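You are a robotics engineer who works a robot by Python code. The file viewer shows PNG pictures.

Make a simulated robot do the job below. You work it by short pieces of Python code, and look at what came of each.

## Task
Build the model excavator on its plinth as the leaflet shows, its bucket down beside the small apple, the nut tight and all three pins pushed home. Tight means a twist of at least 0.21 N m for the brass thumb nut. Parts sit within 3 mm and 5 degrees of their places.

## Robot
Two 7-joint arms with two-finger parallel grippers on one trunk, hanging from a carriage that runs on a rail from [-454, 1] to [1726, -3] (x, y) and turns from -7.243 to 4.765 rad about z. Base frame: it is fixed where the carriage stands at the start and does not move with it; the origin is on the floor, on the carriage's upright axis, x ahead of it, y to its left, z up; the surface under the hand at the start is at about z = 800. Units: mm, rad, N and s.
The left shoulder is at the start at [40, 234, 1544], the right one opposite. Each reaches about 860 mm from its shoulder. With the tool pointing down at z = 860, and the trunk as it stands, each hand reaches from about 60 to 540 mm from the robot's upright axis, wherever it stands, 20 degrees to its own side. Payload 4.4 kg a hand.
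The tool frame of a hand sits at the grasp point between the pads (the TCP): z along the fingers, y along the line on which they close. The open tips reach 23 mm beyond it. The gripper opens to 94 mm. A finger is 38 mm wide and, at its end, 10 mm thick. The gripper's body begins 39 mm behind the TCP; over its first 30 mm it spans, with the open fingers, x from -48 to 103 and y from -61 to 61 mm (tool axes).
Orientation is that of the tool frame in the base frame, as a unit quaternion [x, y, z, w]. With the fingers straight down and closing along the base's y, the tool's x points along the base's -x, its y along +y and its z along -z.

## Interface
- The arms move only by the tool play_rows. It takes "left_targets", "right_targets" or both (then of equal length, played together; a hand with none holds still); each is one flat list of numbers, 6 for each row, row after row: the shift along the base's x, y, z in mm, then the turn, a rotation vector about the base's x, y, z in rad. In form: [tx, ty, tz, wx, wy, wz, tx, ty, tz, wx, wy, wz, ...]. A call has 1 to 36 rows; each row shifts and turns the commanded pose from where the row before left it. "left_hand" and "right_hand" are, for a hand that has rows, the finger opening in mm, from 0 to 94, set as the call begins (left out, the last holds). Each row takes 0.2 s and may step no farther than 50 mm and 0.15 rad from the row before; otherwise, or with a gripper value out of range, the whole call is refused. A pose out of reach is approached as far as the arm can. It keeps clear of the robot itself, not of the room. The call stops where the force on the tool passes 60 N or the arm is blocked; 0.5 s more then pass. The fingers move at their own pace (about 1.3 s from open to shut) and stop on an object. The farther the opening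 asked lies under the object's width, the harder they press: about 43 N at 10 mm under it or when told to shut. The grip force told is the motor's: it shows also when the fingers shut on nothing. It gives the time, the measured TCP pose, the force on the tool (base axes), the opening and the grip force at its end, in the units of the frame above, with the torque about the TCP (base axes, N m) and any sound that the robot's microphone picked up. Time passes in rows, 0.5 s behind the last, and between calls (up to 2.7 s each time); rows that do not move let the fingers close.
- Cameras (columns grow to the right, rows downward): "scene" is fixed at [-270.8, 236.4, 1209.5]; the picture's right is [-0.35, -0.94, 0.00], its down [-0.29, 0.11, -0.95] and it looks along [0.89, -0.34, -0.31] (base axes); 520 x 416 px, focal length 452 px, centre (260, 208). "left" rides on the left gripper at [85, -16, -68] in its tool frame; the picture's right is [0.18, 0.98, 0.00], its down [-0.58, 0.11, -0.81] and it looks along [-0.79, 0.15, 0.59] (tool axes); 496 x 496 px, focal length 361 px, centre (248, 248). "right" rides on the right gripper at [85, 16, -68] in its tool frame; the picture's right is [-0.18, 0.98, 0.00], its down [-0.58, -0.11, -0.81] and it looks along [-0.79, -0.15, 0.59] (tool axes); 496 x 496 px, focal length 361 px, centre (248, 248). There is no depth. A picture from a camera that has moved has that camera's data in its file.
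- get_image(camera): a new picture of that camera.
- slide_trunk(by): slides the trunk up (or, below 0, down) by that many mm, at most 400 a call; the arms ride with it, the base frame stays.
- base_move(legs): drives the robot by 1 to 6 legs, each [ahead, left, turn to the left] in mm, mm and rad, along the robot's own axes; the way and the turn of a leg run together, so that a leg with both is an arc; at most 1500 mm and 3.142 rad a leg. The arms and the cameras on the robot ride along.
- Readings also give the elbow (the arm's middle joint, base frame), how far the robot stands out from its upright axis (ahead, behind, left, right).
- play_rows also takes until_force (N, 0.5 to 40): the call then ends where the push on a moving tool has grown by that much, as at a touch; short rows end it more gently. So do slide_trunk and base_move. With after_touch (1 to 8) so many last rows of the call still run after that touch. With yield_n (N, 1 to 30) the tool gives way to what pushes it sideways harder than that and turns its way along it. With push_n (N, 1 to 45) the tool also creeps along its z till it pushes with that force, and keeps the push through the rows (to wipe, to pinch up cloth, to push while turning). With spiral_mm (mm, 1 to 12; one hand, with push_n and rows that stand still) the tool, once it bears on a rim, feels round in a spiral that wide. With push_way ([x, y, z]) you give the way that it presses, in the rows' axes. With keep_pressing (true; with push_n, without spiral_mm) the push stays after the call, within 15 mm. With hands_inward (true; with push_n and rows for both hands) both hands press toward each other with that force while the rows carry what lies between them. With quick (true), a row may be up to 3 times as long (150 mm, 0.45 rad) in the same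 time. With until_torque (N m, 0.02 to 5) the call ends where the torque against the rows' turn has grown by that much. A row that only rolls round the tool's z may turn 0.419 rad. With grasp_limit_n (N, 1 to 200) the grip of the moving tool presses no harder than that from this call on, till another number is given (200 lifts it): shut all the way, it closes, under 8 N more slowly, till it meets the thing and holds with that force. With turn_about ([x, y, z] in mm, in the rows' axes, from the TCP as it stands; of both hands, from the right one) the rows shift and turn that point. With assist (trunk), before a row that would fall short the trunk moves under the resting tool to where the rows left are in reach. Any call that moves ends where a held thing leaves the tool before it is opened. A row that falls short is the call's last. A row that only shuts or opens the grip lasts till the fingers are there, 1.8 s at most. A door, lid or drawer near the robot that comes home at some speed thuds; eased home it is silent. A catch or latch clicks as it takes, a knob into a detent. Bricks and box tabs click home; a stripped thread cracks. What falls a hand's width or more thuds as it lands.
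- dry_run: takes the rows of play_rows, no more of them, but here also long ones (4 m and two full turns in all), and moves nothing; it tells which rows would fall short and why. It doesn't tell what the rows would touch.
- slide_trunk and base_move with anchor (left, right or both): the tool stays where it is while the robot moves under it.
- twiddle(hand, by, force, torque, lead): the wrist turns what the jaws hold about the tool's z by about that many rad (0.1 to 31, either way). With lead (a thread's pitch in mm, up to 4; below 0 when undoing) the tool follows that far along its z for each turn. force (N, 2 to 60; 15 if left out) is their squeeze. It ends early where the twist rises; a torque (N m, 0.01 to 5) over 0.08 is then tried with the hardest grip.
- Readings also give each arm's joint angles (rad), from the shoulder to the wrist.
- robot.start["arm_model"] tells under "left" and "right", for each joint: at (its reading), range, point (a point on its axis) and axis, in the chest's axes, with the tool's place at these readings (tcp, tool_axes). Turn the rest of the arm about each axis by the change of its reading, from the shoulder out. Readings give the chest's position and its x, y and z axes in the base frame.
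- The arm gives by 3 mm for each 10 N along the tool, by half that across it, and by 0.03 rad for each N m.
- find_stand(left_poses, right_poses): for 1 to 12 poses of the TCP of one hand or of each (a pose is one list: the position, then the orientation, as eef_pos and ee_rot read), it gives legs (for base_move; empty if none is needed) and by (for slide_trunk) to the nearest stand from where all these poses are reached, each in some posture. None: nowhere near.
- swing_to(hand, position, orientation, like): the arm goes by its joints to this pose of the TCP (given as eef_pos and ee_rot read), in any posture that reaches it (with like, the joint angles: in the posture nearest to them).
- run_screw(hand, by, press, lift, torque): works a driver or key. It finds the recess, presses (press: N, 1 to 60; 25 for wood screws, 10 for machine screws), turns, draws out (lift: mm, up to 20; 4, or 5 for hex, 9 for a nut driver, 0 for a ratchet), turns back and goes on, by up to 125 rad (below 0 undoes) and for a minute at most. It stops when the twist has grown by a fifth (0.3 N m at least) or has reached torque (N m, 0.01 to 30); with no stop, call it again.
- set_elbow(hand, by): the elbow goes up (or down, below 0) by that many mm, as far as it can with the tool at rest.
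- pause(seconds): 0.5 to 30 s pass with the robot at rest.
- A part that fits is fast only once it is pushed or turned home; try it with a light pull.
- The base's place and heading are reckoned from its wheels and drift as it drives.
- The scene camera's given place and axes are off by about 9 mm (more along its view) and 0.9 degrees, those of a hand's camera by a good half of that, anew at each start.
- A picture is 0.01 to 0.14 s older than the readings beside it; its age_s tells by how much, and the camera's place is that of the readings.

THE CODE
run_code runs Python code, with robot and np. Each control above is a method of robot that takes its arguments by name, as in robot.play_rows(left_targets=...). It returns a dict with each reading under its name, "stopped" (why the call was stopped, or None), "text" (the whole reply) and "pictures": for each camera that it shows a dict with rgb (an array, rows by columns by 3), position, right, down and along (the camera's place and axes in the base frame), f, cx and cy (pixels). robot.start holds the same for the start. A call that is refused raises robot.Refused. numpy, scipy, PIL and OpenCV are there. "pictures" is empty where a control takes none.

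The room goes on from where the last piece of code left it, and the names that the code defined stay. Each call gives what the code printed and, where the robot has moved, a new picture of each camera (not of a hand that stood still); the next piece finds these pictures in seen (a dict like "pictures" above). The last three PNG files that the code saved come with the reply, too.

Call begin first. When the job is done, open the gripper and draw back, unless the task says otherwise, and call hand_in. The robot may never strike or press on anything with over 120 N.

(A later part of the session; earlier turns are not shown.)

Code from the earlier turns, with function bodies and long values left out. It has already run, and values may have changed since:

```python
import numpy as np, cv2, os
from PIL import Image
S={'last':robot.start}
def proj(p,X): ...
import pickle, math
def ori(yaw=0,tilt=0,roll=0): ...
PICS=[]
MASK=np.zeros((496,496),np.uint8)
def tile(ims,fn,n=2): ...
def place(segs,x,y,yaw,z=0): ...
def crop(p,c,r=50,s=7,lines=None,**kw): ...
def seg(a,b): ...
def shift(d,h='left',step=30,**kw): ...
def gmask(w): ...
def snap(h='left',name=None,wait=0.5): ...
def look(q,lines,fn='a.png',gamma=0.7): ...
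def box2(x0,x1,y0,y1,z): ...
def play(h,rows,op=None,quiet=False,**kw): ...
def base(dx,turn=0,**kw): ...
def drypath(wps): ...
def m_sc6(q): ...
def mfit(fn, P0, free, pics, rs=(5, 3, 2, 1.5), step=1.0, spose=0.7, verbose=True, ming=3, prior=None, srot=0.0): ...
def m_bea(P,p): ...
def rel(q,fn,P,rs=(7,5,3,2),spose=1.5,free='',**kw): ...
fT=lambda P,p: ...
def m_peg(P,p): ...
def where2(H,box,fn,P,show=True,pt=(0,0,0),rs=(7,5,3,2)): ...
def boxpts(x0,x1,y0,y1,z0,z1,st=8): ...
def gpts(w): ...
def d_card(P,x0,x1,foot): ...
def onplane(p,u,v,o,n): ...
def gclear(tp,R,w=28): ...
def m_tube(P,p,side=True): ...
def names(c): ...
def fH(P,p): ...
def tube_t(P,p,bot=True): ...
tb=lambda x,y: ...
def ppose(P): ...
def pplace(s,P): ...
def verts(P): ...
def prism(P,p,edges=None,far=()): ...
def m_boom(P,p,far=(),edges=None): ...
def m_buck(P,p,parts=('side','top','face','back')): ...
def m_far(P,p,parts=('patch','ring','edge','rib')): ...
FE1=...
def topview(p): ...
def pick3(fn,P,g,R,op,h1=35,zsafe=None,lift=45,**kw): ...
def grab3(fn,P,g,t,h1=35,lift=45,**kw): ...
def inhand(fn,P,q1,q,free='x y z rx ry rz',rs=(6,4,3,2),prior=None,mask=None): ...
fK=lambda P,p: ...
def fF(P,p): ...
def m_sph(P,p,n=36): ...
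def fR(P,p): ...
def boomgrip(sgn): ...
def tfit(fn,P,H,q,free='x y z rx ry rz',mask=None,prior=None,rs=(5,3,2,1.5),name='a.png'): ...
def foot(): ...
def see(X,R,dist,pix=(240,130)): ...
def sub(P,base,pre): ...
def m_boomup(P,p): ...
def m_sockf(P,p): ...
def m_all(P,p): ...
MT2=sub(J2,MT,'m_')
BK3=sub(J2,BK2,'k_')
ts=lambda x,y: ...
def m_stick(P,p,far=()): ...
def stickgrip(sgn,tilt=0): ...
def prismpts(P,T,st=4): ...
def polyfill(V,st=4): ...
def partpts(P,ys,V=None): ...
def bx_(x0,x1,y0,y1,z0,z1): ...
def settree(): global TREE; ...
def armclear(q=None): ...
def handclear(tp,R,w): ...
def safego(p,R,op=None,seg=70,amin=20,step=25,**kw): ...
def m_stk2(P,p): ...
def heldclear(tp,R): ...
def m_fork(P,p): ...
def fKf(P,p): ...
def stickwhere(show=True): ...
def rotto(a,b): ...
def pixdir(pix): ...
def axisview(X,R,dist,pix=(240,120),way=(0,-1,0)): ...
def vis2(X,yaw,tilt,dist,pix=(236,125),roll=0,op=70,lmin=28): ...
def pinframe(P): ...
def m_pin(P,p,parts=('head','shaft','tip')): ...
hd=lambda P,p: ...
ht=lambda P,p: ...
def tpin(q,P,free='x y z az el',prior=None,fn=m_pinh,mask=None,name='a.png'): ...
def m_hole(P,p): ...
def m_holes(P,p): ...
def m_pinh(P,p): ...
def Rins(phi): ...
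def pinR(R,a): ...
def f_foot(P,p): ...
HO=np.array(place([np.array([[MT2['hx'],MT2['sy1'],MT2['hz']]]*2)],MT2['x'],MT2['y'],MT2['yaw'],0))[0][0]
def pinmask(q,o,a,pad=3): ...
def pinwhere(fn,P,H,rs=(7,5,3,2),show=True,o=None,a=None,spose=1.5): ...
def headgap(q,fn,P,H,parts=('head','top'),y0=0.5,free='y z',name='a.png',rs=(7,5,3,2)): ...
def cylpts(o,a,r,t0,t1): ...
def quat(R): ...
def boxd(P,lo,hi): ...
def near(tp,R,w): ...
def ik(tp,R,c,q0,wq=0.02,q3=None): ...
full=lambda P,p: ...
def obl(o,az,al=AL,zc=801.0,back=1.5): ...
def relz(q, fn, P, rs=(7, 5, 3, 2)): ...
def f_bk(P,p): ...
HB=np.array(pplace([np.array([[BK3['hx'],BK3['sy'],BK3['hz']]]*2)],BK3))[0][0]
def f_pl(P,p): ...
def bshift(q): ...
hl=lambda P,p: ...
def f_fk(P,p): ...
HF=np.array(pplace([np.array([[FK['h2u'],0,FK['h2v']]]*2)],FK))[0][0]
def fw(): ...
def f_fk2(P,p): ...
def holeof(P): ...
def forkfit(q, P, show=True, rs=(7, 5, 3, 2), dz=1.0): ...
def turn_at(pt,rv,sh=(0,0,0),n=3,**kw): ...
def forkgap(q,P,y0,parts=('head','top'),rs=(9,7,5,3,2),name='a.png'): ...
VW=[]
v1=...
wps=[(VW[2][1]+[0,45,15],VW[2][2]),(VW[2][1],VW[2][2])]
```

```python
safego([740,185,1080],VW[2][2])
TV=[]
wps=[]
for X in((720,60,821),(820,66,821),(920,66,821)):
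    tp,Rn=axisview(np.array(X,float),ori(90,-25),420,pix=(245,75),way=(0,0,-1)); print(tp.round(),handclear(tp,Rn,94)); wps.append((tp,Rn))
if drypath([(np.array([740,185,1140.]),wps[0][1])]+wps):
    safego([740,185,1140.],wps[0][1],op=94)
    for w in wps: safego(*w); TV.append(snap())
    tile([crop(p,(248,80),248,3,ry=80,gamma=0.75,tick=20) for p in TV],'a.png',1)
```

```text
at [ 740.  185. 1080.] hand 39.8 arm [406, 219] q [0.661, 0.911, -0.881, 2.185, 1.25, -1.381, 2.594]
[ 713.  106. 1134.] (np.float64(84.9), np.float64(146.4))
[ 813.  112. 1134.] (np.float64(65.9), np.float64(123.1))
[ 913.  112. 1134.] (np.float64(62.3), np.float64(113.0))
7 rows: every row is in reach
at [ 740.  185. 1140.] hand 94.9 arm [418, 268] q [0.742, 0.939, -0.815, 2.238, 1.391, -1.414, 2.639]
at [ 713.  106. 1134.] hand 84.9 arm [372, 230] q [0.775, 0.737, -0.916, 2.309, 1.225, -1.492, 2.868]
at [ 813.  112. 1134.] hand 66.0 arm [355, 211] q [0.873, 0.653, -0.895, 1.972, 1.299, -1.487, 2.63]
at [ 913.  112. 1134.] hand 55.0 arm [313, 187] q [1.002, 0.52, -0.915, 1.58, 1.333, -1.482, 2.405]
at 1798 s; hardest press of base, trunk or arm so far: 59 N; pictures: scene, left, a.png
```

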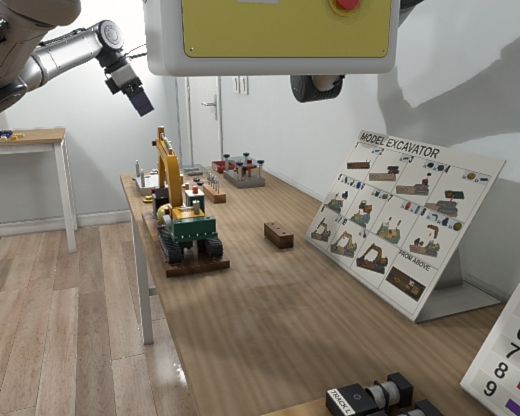

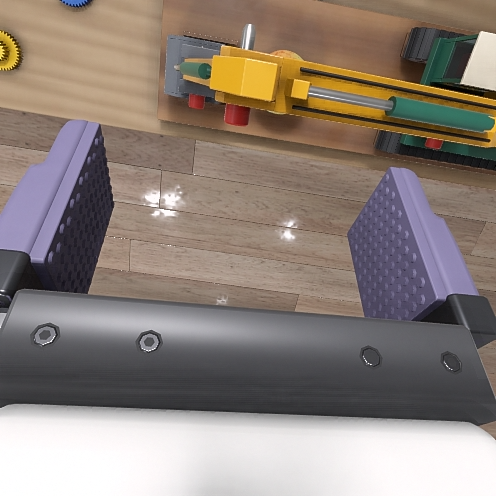

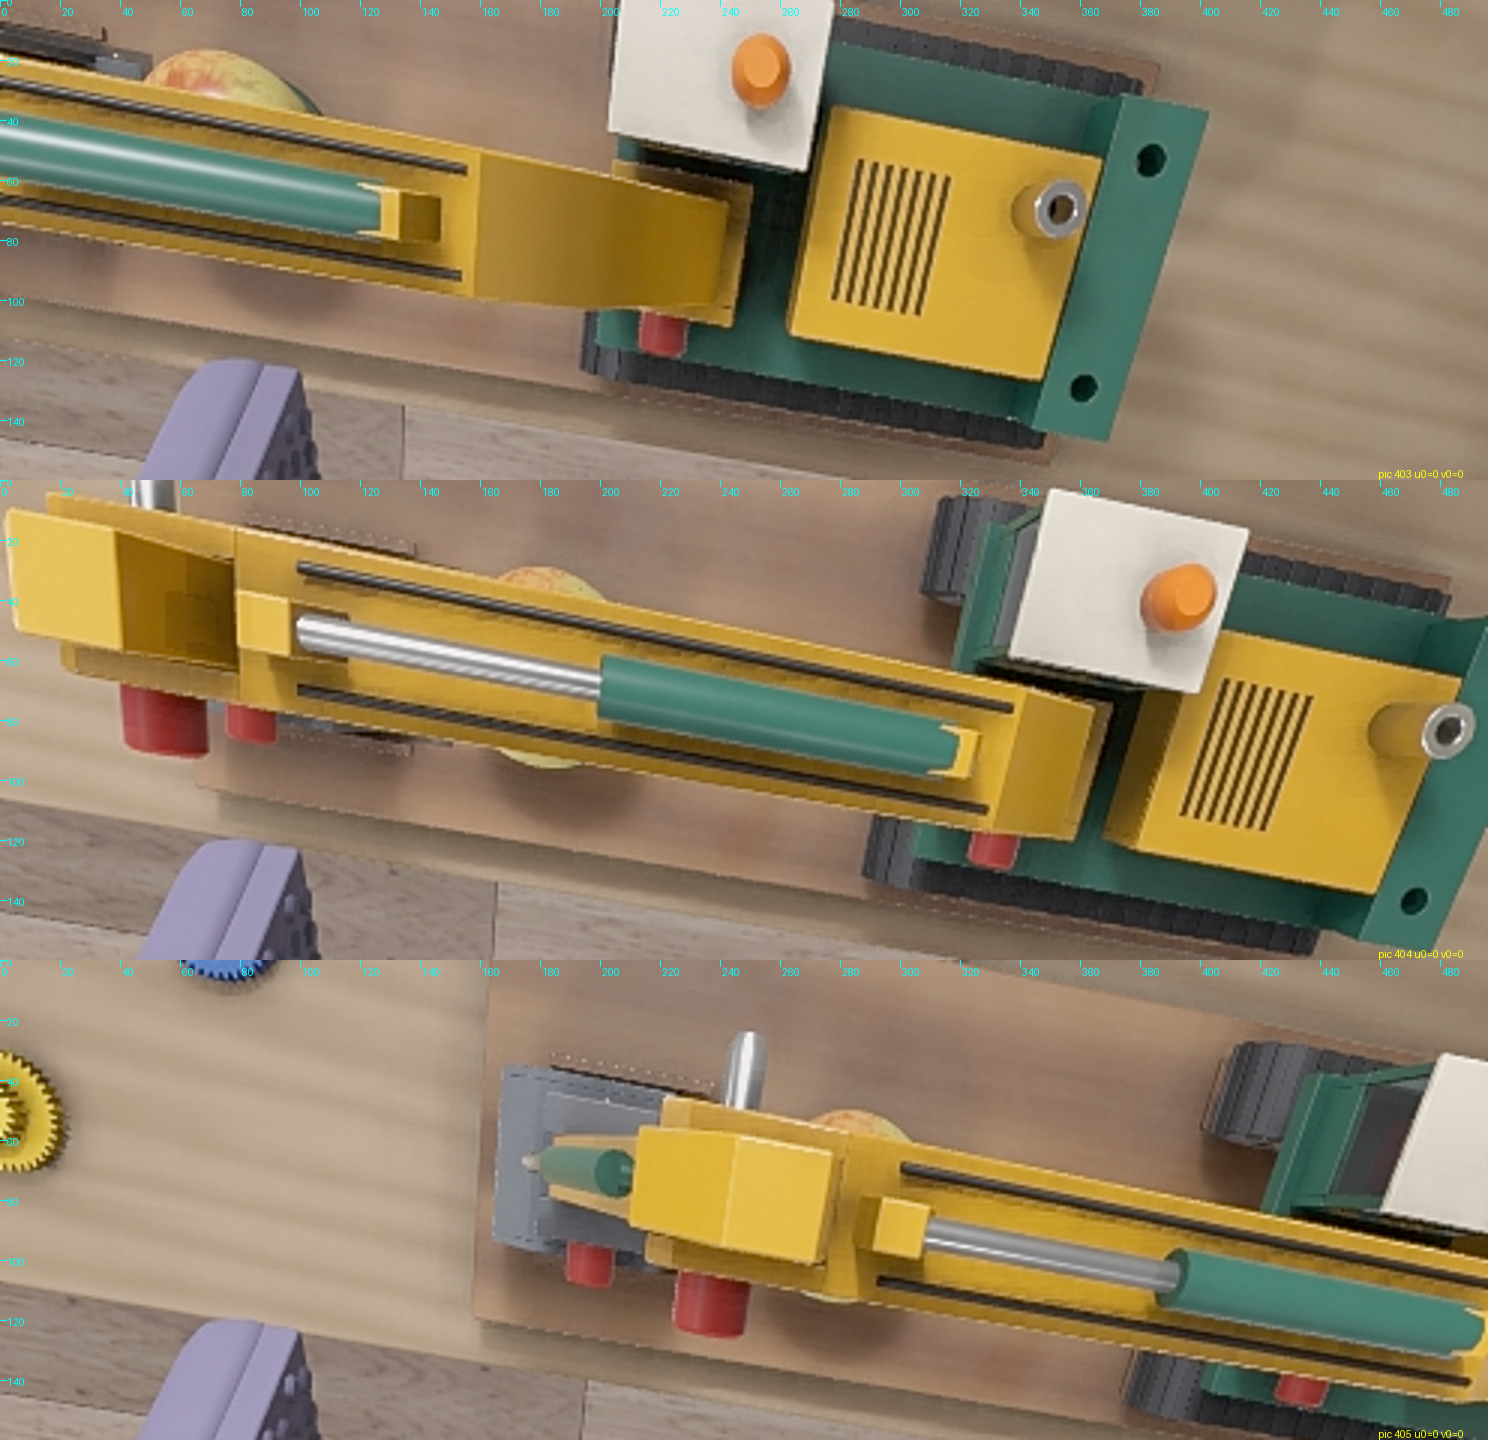

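```python
def cardview(x0,x1,u0,u1,s=6):
    U=np.array([0,-0.5,0.866]); O=np.array([0,-237,800.]); best=None
    Cn=[O+[x,0,0]+U*u for x in(x0,x1) for u in(u0,u1)]
    for p in PICS:
        if 'TP' not in p or p['rgb'].shape[0]!=496: continue
        uv=proj(p,np.array(Cn)); dep=(np.array(Cn)-p['position'])@p['along']
        if dep.min()<30 or uv.min()<0 or uv.max()>495: continue
        M=np.zeros((496,496),np.uint8); cv2.fillConvexPoly(M,cv2.convexHull(uv.astype(np.int32)),1); mk=p.get('mask',MASK)
        if (M&(mk>0)).sum()>0.04*M.sum(): continue
        if best is None or M.sum()>best[0]: best=(M.sum(),p)
    if best is None: return np.zeros((int((u1-u0)*s),int((x1-x0)*s),3),np.uint8)
    p=best[1]; xs=np.arange(x1,x0,-1/s); us=np.arange(u1,u0,-1/s); X=O+xs[None,:,None]*np.array([1,0,0.])+us[:,None,None]*U
    uv=proj(p,X.reshape(-1,3)).reshape(len(us),len(xs),2).astype(np.float32)-0.5; print(p['id'],best[0])
    return cv2.remap(p['rgb'],uv[...,0],uv[...,1],cv2.INTER_CUBIC)
ims=[cardview(x0,x0+104,5,100,s=7) for x0 in(572,471,370,268)]
tile(ims,'a.png',2)
```

```text
1 12367
214 25042
214 30608
209 2151
at 1798 s; hardest press of base, trunk or arm so far: 59 N; pictures: a.png
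```

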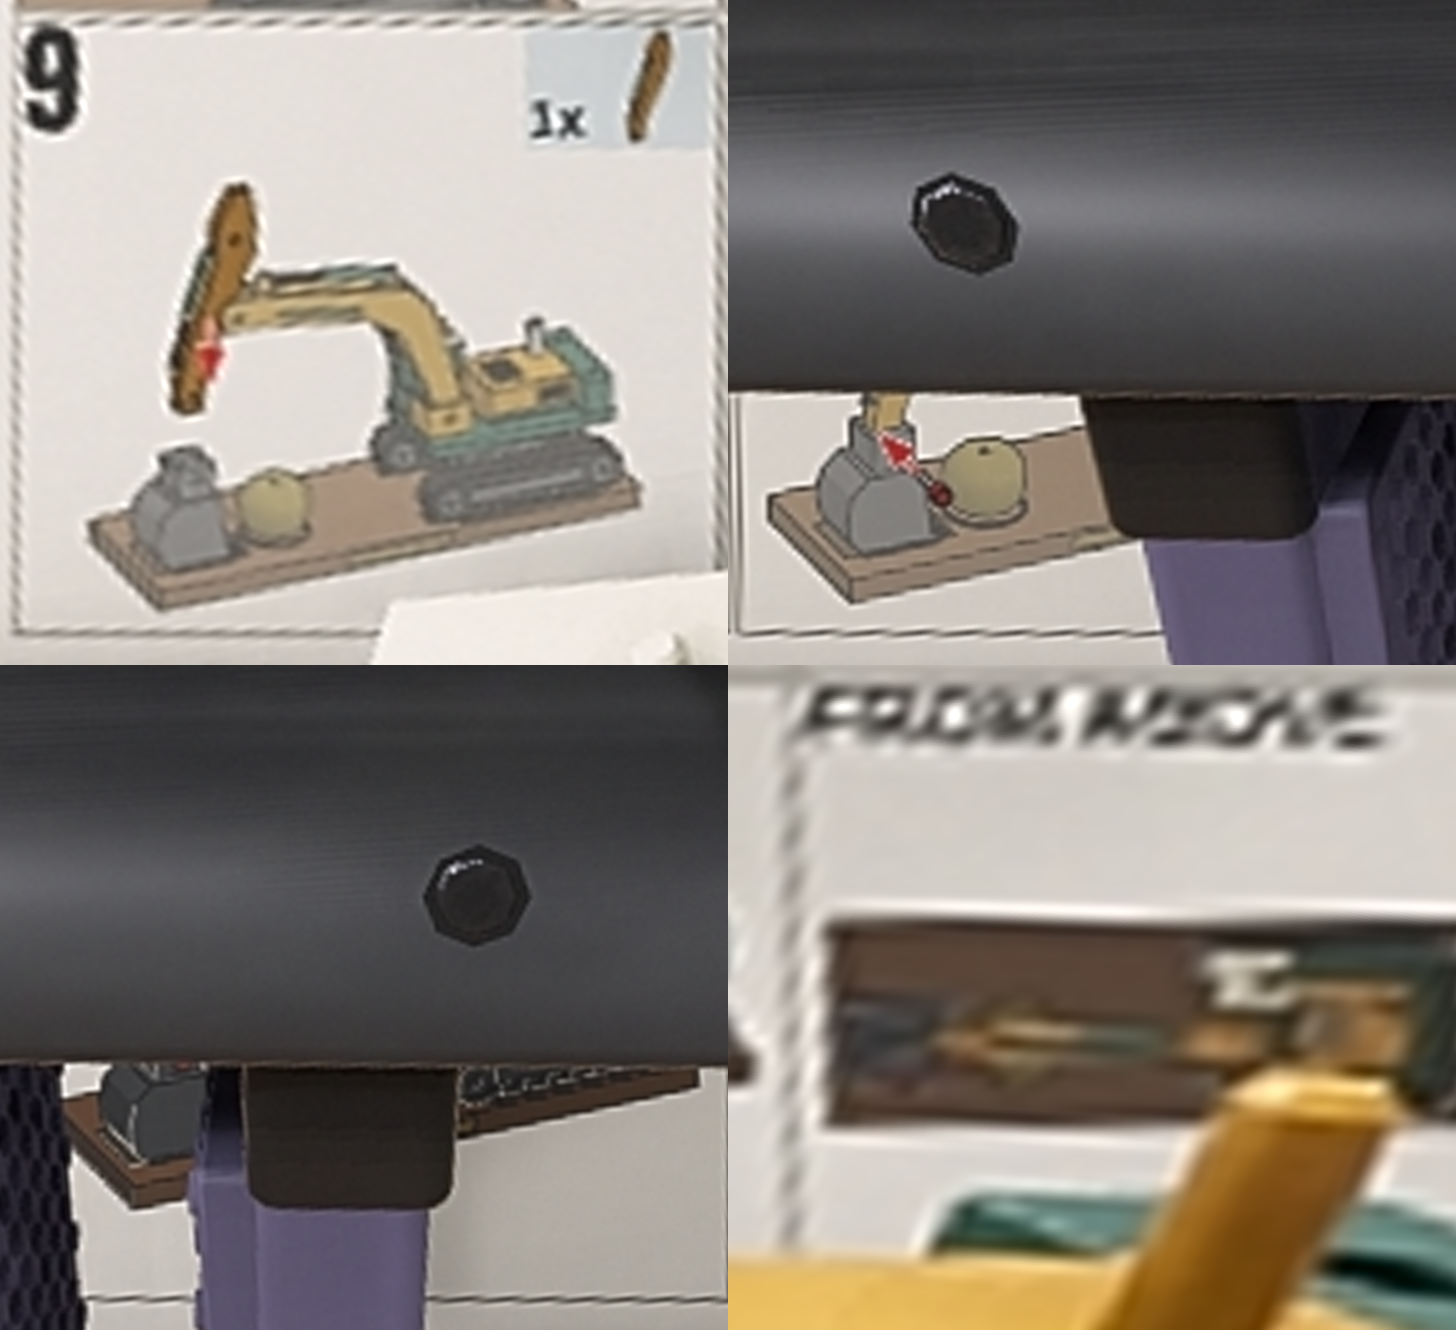

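```python
def cardview(x0,x1,u0,u1,s=6):
    U=np.array([0,-0.5,0.866]); O=np.array([0,-237,800.]); best=None
    Cn=[O+[x,0,0]+U*u for x in(x0,x1) for u in(u0,u1)]
    for p in PICS:
        if 'TP' not in p or p['rgb'].shape[0]!=496 or 'w' not in p: continue
        uv=proj(p,np.array(Cn)); dep=(np.array(Cn)-p['position'])@p['along']
        if dep.min()<30 or uv.min()<-5 or uv[:,0].max()>500 or uv[:,1].max()>300: continue
        M=np.zeros((496,496),np.uint8); cv2.fillConvexPoly(M,cv2.convexHull(uv.astype(np.int32)),1); mk=gmask(p['w'])
        if (M&(mk>0)).sum()>0.06*M.sum(): continue
        if best is None or M.sum()>best[0]: best=(M.sum(),p)
    if best is None: return np.zeros((int((u1-u0)*s),int((x1-x0)*s),3),np.uint8)
    p=best[1]; xs=x1-np.arange(int((x1-x0)*s))/s; us=u1-np.arange(int((u1-u0)*s))/s; X=O+xs[None,:,None]*np.array([1,0,0.])+us[:,None,None]*U
    uv=proj(p,X.reshape(-1,3)).reshape(len(us),len(xs),2).astype(np.float32)-0.5; print(p['id'],best[0])
    return cv2.remap(p['rgb'],uv[...,0],uv[...,1],cv2.INTER_CUBIC)
ims=[cardview(x0,x0+100,10,98,s=7) for x0 in(474,373,272)]
p=TV[1]
tile(ims,'a.png',2)
```

```text
220 7620
0 6890
223 18547
at 1798 s; hardest press of base, trunk or arm so far: 59 N; pictures: a.png
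```

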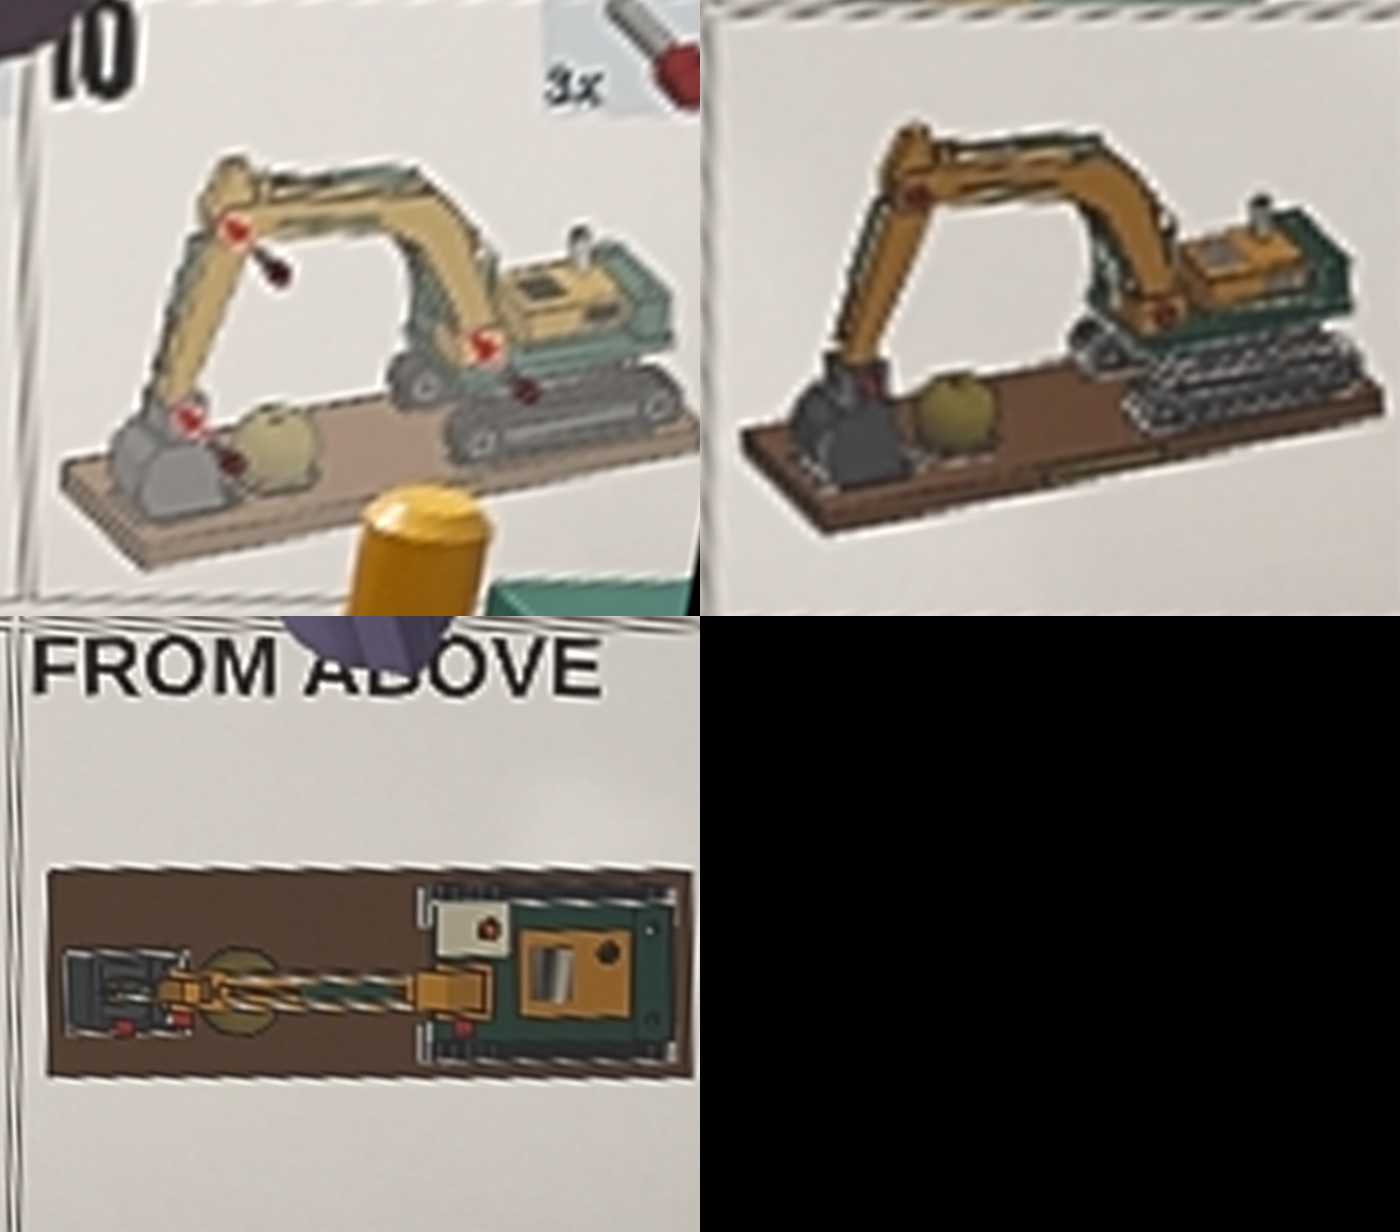

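```python
def f_pl2(P,p):
    z=P['z']; pw=P['pw']; s=seg((P['xe'],-pw,z),(P['xe'],pw,z))+seg((100,pw,z),(P['xe'],pw,z))+seg((90,-pw,z),(P['xe'],-pw,z))
    return place(s,P['x'],P['y'],P['yaw'],0)
def f_top(P,p):
    # boom's top edges and the stick's top face
    s=[]
    for sg in(1,-1): s+=seg((790,P['ya']+sg*P['T']/2,1023.4),(895,P['yb']+sg*P['T']/2,1039.8))
    s+=list(box2(P['sx']-7,P['sx']+7,P['sy']-7.05,P['sy']+7.05,1069.8))
    return s
for p in TV[1:]:
    Qp=mfit(f_pl2,FE1,'',[p],rs=(5,3,2),spose=1.0,verbose=False); p2=dict(p,position=p['position']-Qp['_off'][0])
    Q=mfit(f_top,dict(ya=66.8,yb=66.3,T=25.2,sx=912.5,sy=66.5),'ya yb T sx sy',[p2],rs=(5,3,2),spose=0); print('plinth off',Qp['_off'].round(1))
def f_bt(P,p):
    V=verts(P); hw=P['hw']; s=[]
    for sg in(1,-1): s+=seg((V[3,0],sg*hw,V[3,1]),(V[4,0],sg*hw,V[4,1]))+seg((V[4,0],sg*hw,V[4,1]),(V[5,0],sg*hw,V[5,1]))
    s+=seg((V[3,0],-hw,V[3,1]),(V[3,0],hw,V[3,1]))
    return pplace(s,P)
Qb=mfit(f_bt,BK3,'x y',[p2],rs=(5,3,2),spose=0); print('bucket in plinth frame',Qb['x']-FE1['x'],Qb['y']-FE1['y']-math.radians(FE1['yaw'])*277)
look(p2,list(f_top(Q,p2))+list(f_pl2(FE1,p2))+list(f_bt(Qb,p2)))
# deck's yaw against the plinth
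def f_dk(P,p):
    return place(seg((-50,44.07,P['zd']),(74.3,44.07,P['zd']))+seg((-50,-44.07,P['zd']),(20,-44.07,P['zd']))+seg((74.3,25,P['zd']),(74.3,44.07,P['zd'])),P['x'],P['y'],P['yaw'],0)
def f_pl3(P,p): return place(seg((-70,P['pw'],821),(200,P['pw'],821))+seg((-70,-P['pw'],821),(10,-P['pw'],821)),P['x'],P['y'],P['yaw'],0)
a=mfit(f_pl3,FE1,'y yaw',[TV[0]],rs=(4,3,2),spose=0); b=mfit(f_dk,MT2,'y yaw',[TV[0]],rs=(3,2,1.5),spose=0)
look(TV[0],list(f_pl3(a,TV[0]))+list(f_dk(b,TV[0])),'b.png')
```

```text
ya=66.34(0.03) yb=65.75(0.04) T=25.55(0.04) sx=913.02(0.04) sy=64.61(0.05) | n [262] rms 0.40 off [[-0.0, -0.0, 0.0]]
plinth off [[-0.8  0.6 -0.3]]
ya=67.05(0.03) yb=66.39(0.04) T=25.39(0.04) sx=913.91(0.05) sy=65.53(0.05) | n [268] rms 0.34 off [[-0.0, -0.0, 0.0]]
plinth off [[-0.7  0.1  3.1]]
x=958.00(0.06) y=67.97(0.08) | n [125] rms 0.21 off [[-0.0, 0.0, -0.0]]
bucket in plinth frame 277.4692200093284 11.574358508338928
y=55.52(0.05) yaw=0.28(0.02) | n [326] rms 0.25 off [[0.0, -0.0, 0.0]]
y=55.93(0.04) yaw=-0.58(0.06) | n [165] rms 0.22 off [[0.0, -0.0, 0.0]]
at 1798 s; hardest press of base, trunk or arm so far: 59 N; pictures: a.png, b.png
```

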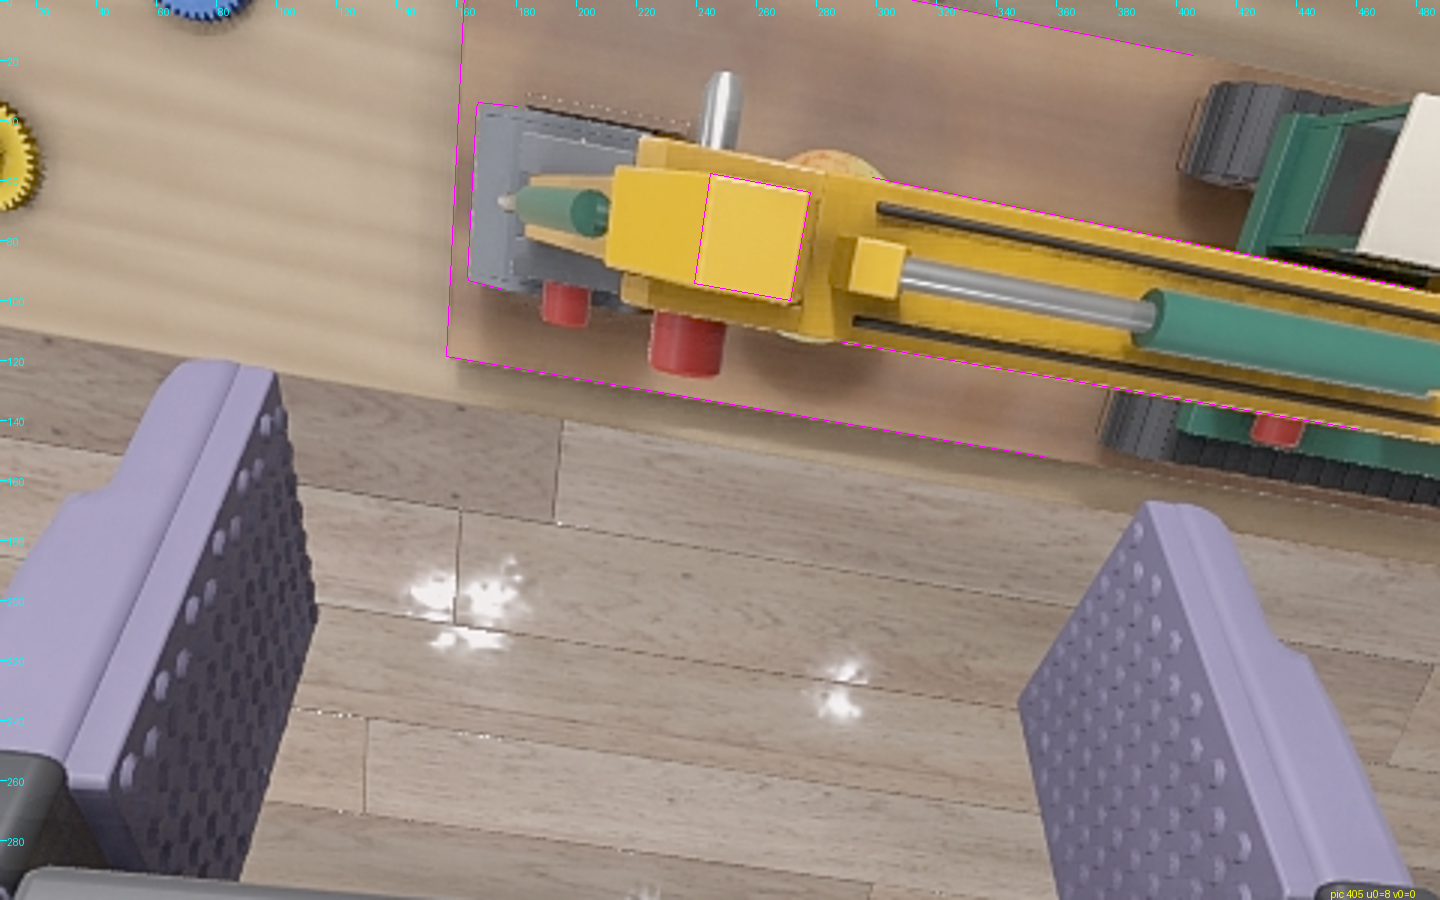

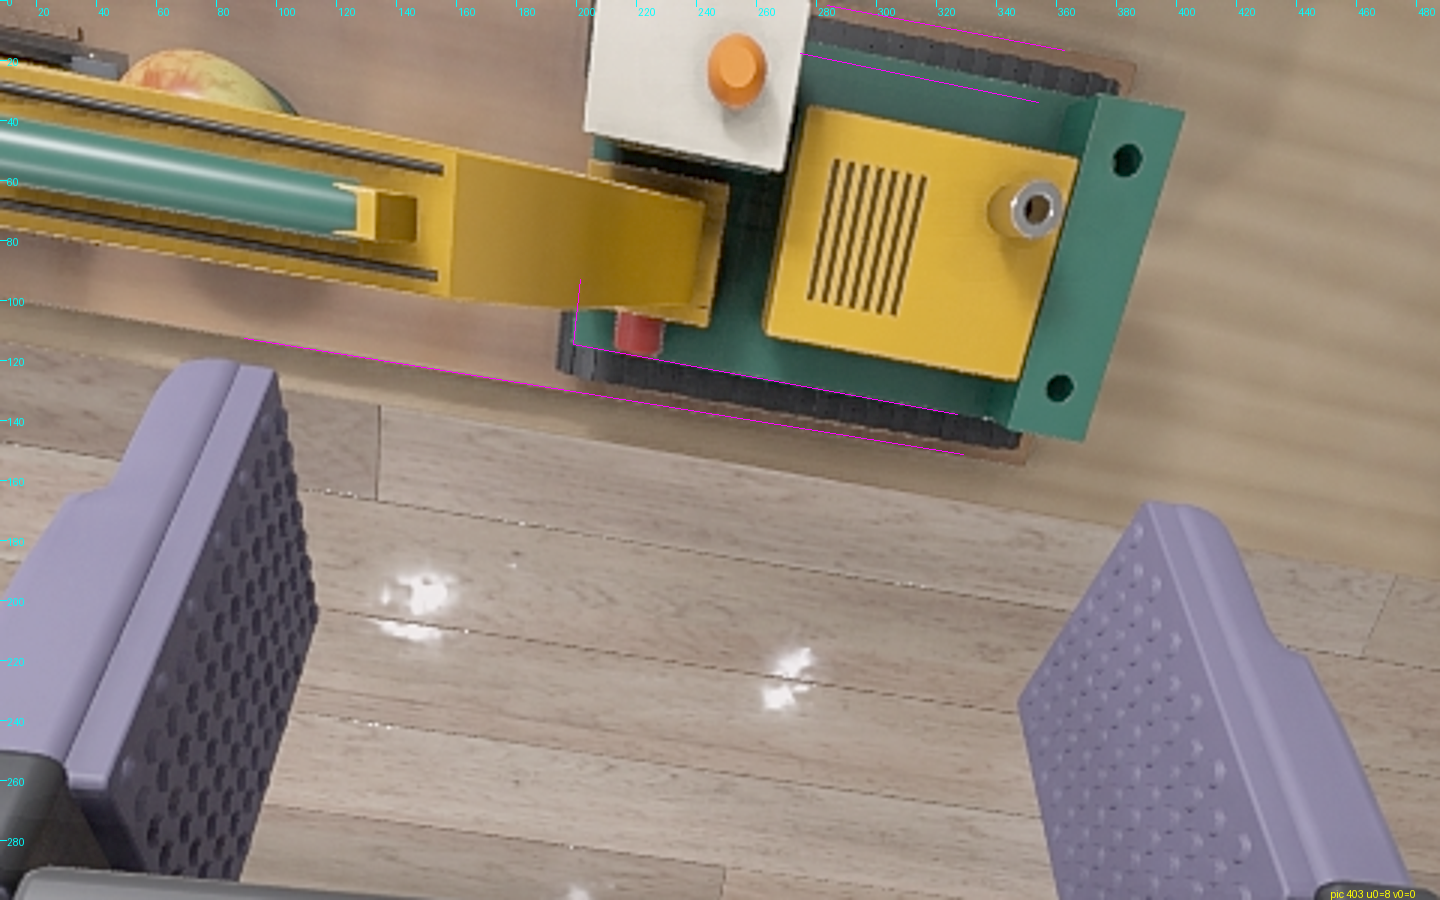

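```python
RN=ori(0,0); tn=np.array([850,66.2,1046.])
print(handclear(tn,RN,40),handclear(tn+[0,9,0],RN,40),handclear(tn+[0,0,60],RN,40))
wps=[(np.array([850,140,1150.]),ori(30,0)),(tn+[0,0,90],RN),(tn+[0,0,45],RN),(tn,RN)]
if drypath(wps):
    safego(*wps[0],op=44); safego(*wps[1]); safego(*wps[2],hmin=6)
    q=snap(); Image.fromarray(crop(q,(248,150),240,3,ry=150,tick=20,gamma=0.75,lines=list(f_top(Q,q))+list(f_pl2(FE1,q)))).save('a.png')
```

```text
(np.float64(6.8), np.float64(32.5)) (np.float64(0.8), np.float64(32.6)) (np.float64(35.5), np.float64(81.7))
8 rows: every row is in reach
at [ 850.  140. 1150.] hand 55.5 arm [358, 210] q [1.23, 0.592, -1.234, 1.791, 1.321, -1.768, 1.655]
at [ 850.   66. 1136.] hand 58.1 arm [308, 187] q [1.267, 0.424, -1.325, 1.703, 1.307, -1.723, 1.223]
at [ 850.   66. 1091.] hand 24.4 arm [296, 144] q [1.199, 0.426, -1.358, 1.682, 1.239, -1.662, 1.208]
at 1805 s; hardest press of base, trunk or arm so far: 59 N; pictures: scene, left, a.png
```

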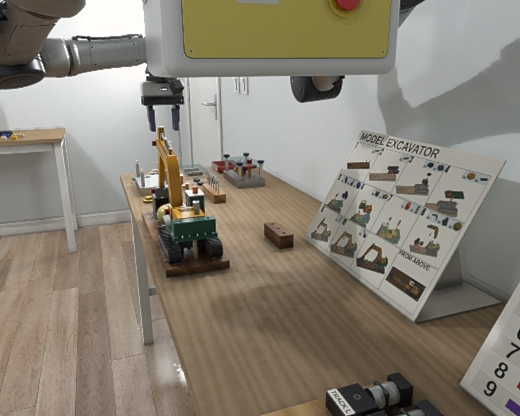

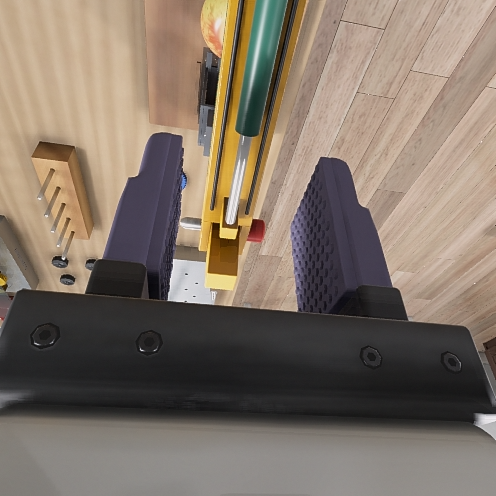

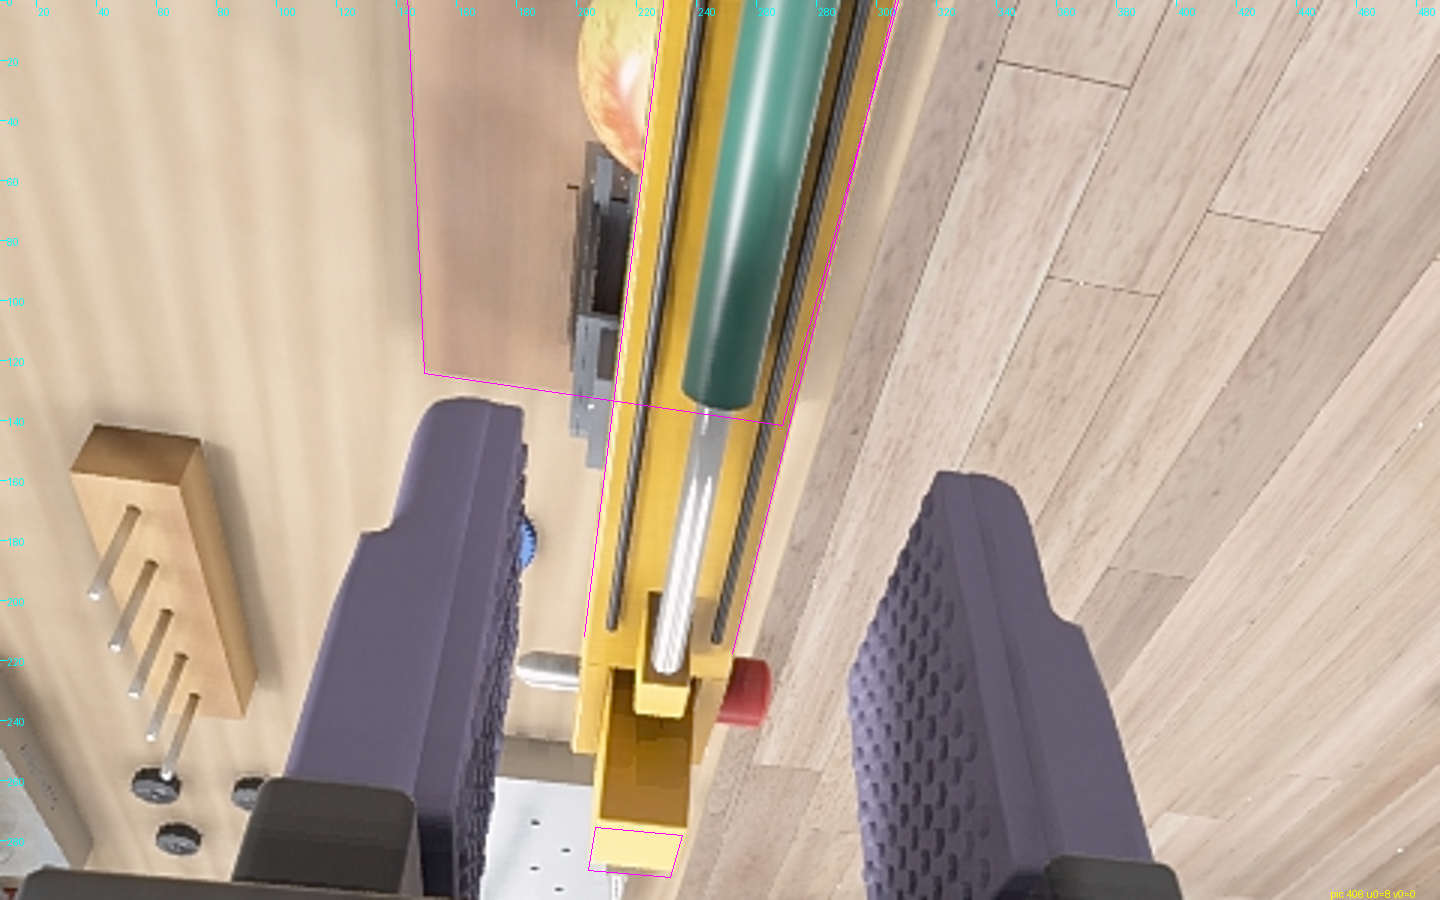

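```python
def f_edge(P,p): return place(seg((150,-P['pw'],821),(P['xe'],-P['pw'],821)),P['x'],P['y'],P['yaw'],0)
def f_top2(P,p):
    s=[]
    for sg in(1,-1): s+=seg((790,P['ya']+sg*P['T']/2,1023.4),(895,P['yb']+sg*P['T']/2,1039.8))
    return s
BT=dict(ya=66.8,yb=66.3,T=25.4)
def boomy(q,show=False):
    global BT
    E=mfit(f_edge,FE1,'y',[q],rs=(4,2,1.5),spose=0,verbose=False); dy=E['y']-FE1['y']; q2=dict(q,position=q['position']-[0,dy,0])
    BT=mfit(f_top2,BT,'ya yb T',[q2],rs=(5,3,2),spose=0,verbose=False)
    print('boom mid y at 790: %.2f at 895: %.2f T %.1f | plinth dy %.2f | tcp y %.1f'%(BT['ya'],BT['yb'],BT['T'],dy,q['TP'][1]),S['last']['left_mean force'])
    if show: look(q2,list(f_top2(BT,q2))+list(f_edge(FE1,q2)))
    return BT['yb']
qn0=q; boomy(q)
r=shift([0,0,-43],step=4,until_force=2,quiet=True); assert not r['stopped']
q=snap(); boomy(q)
r=shift([0,6,0],step=1,until_force=1.5,quiet=True)
q=snap(); y0=boomy(q,True)
```

```text
boom mid y at 790: 66.25 at 895: 66.12 T 25.7 | plinth dy 0.37 | tcp y 66.4 [0.04, 0.13, 0.06]
boom mid y at 790: 66.56 at 895: 66.37 T 25.6 | plinth dy -1.09 | tcp y 65.5 [0.16, -0.15, 0.23]
boom mid y at 790: 66.31 at 895: 66.01 T 25.2 | plinth dy 0.23 | tcp y 72.0 [0.29, 0.1, -0.03]
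at 1810 s; hardest press of base, trunk or arm so far: 59 N; pictures: scene, left, a.png
```

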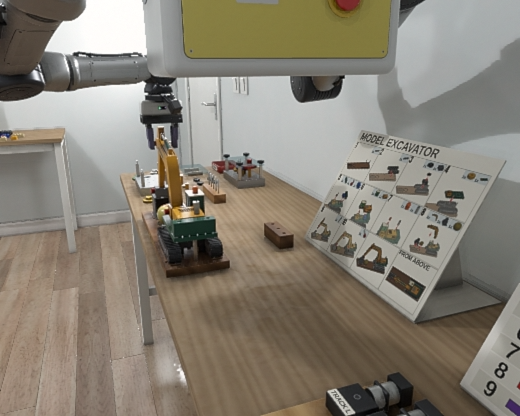

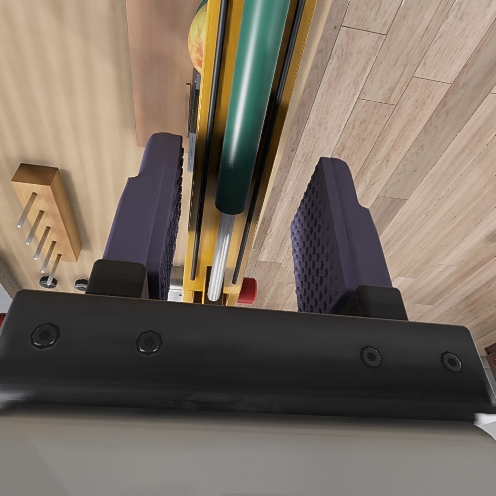

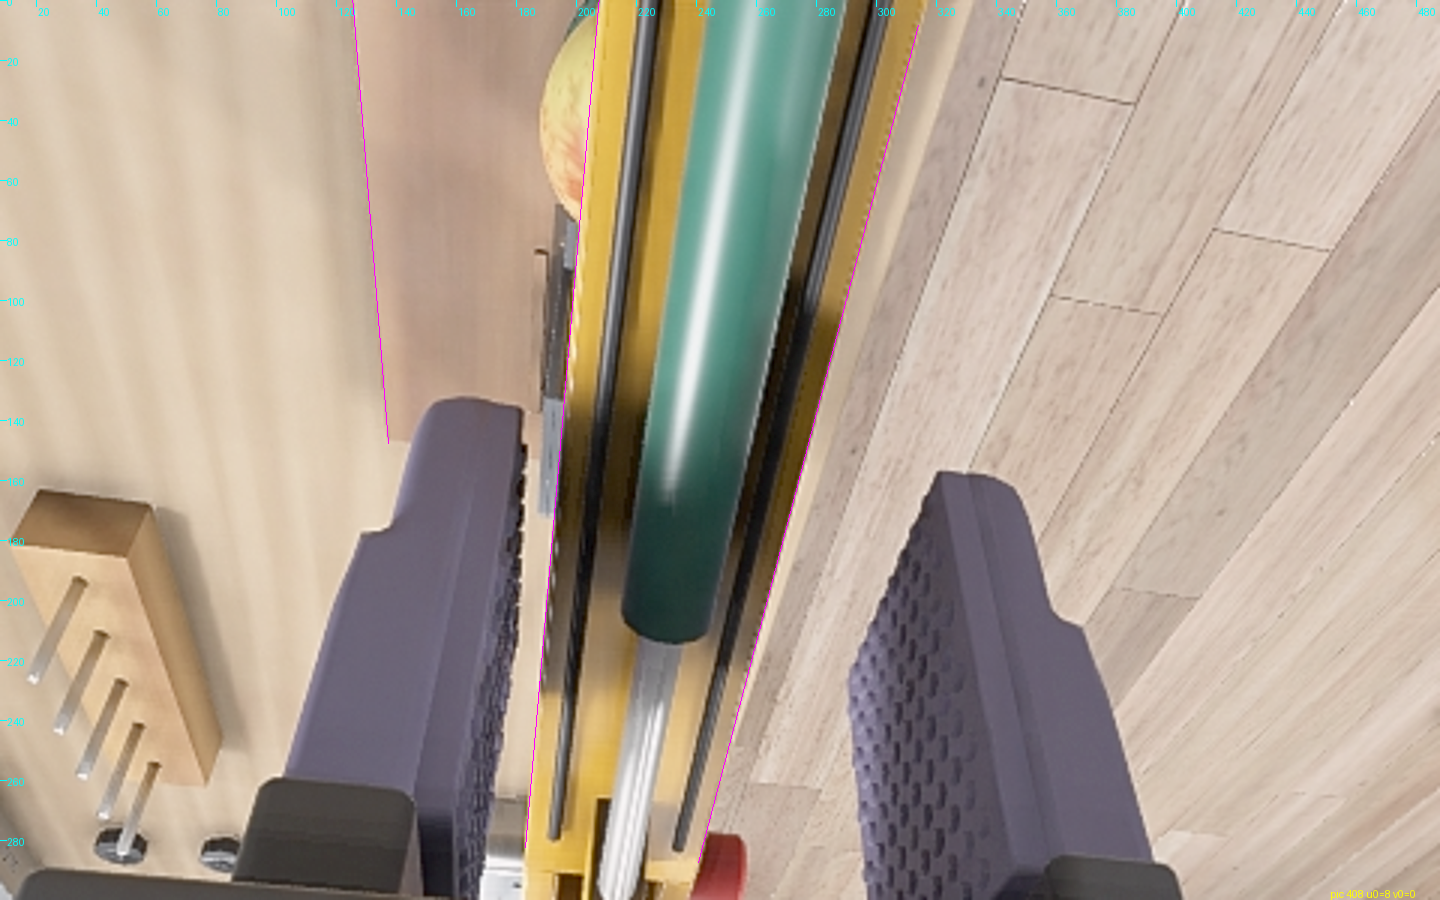

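```python
for k in range(12):
    r=play('left',[[0,0.35,0,0,0,0]]*2,until_force=1.5,quiet=True)
    q=snap(); yb=boomy(q)
    if yb>67.9 or r['stopped']: break
play('left',[[0,-1.0,0,0,0,0]]*6,quiet=True)
q=snap(wait=1.0); yb=boomy(q,True)
```

```text
boom mid y at 790: 66.32 at 895: 66.03 T 25.2 | plinth dy 0.20 | tcp y 71.9 [-0.06, -0.2, 0.18]
boom mid y at 790: 66.58 at 895: 66.25 T 25.2 | plinth dy -0.79 | tcp y 72.1 [-0.06, -0.22, -0.13]
boom mid y at 790: 66.57 at 895: 66.28 T 25.2 | plinth dy -0.18 | tcp y 73.2 [-0.29, 0.22, 0.12]
boom mid y at 790: 66.58 at 895: 66.30 T 25.2 | plinth dy -0.19 | tcp y 73.3 [-0.23, 0.16, 0.17]
boom mid y at 790: 66.53 at 895: 66.15 T 25.1 | plinth dy -0.43 | tcp y 74.0 [0.07, 0.32, -0.05]
boom mid y at 790: 67.01 at 895: 67.05 T 25.2 | plinth dy 0.11 | tcp y 76.0 [0.06, 0.31, 0.3]
boom mid y at 790: 67.53 at 895: 67.72 T 25.3 | plinth dy -0.44 | tcp y 76.1 [0.02, -0.7, 0.23]
boom mid y at 790: 67.90 at 895: 68.08 T 25.3 | plinth dy 0.13 | tcp y 77.1 [-0.01, -0.22, 0.0]
boom mid y at 790: 66.85 at 895: 66.92 T 25.2 | plinth dy -0.84 | tcp y 70.7 [-0.16, -0.01, 0.16]
at 1822 s; hardest press of base, trunk or arm so far: 59 N; pictures: scene, a.png
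```

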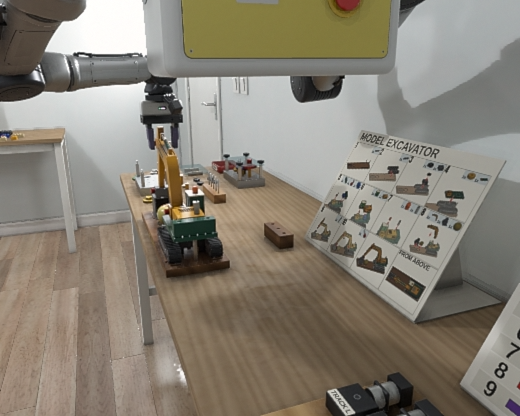

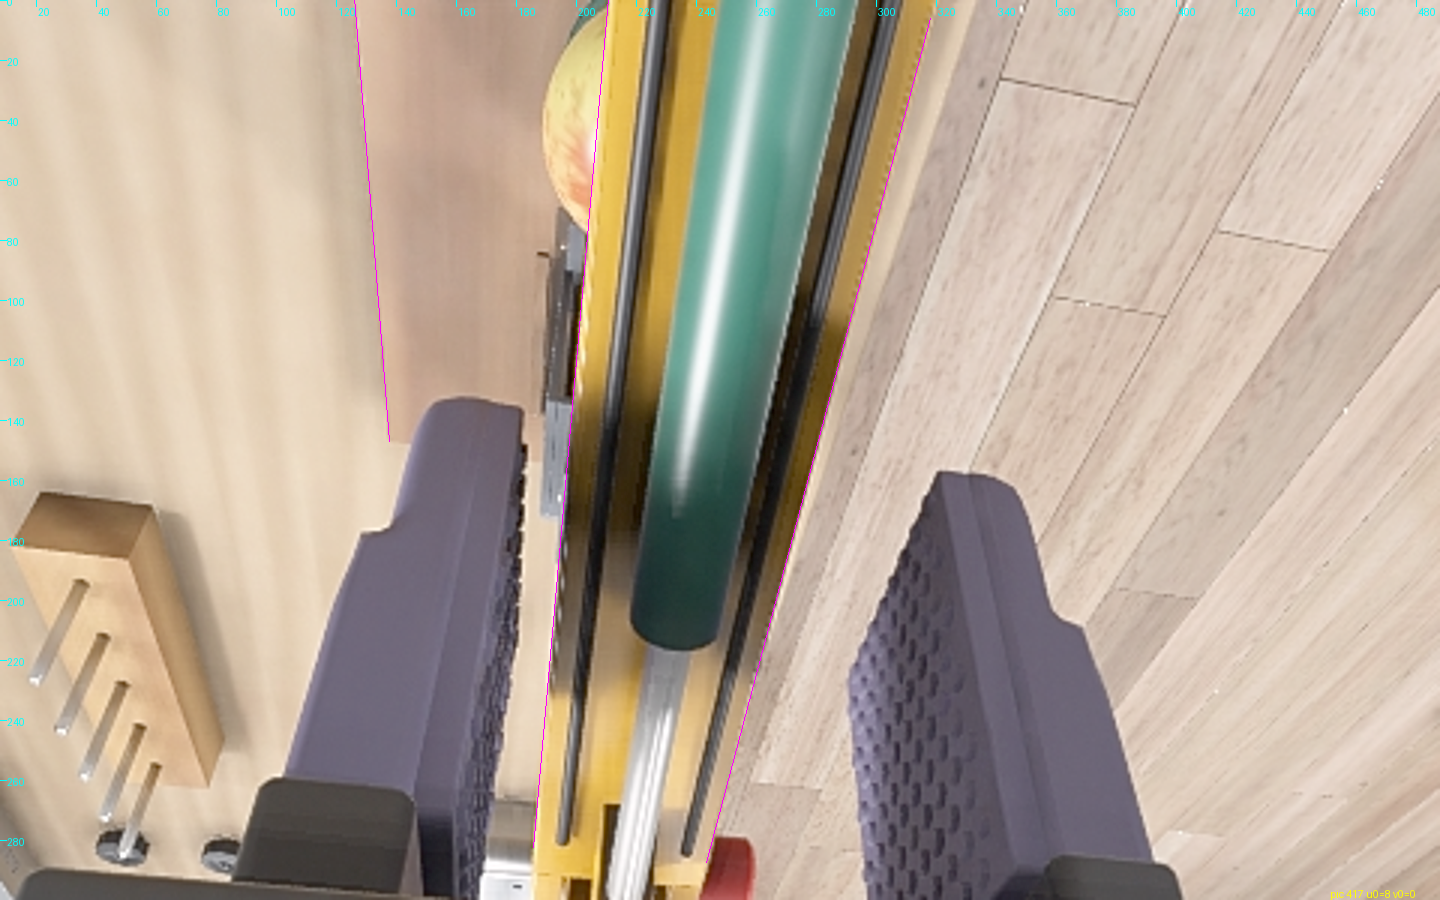

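```python
shift([0,-4,0],step=2,quiet=True); r=shift([0,0,50],step=5,until_force=2,quiet=True); assert not r['stopped']
safego([850,66,1140],RN); safego([850,130,1150],ori(40,-10))
FV=[]
for X,dist in((np.array([925,80.5,1027.]),190),(np.array([850,86.,897.]),330)):
    tp,Rn=axisview(X,ori(90,-25),dist,pix=(245,60),way=(0,0,-1)); assert drypath([(tp,Rn)]); safego(tp,Rn); FV.append(snap())
tile([crop(FV[0],HF+[0,0,1],40,6,ry=40,gamma=0.7),crop(FV[1],HB,30,8,ry=30,gamma=0.7),crop(FV[1],HO,30,8,ry=30,gamma=0.7)],'a.png',3)
p=FV[0]; Image.fromarray(crop(FV[1],(248,70),248,3,ry=70,gamma=0.75,tick=20)).save('b.png')
```

```text
at [ 850.   66. 1140.] hand 33.6 arm [306, 191] q [1.262, 0.421, -1.307, 1.703, 1.304, -1.737, 1.225]
at [ 850.  130. 1150.] hand 59.5 arm [346, 204] q [1.19, 0.564, -1.173, 1.703, 1.45, -1.758, 1.782]
4 rows: every row is in reach
at [ 918.  130. 1112.] hand 41.6 arm [331, 176] q [1.04, 0.565, -1.026, 1.545, 1.368, -1.41, 2.368]
2 rows: every row is in reach
at [ 843.  136. 1122.] hand 45.1 arm [372, 198] q [0.976, 0.7, -1.026, 1.857, 1.358, -1.407, 2.546]
at 1835 s; hardest press of base, trunk or arm so far: 59 N; pictures: scene, left, a.png, b.png
```

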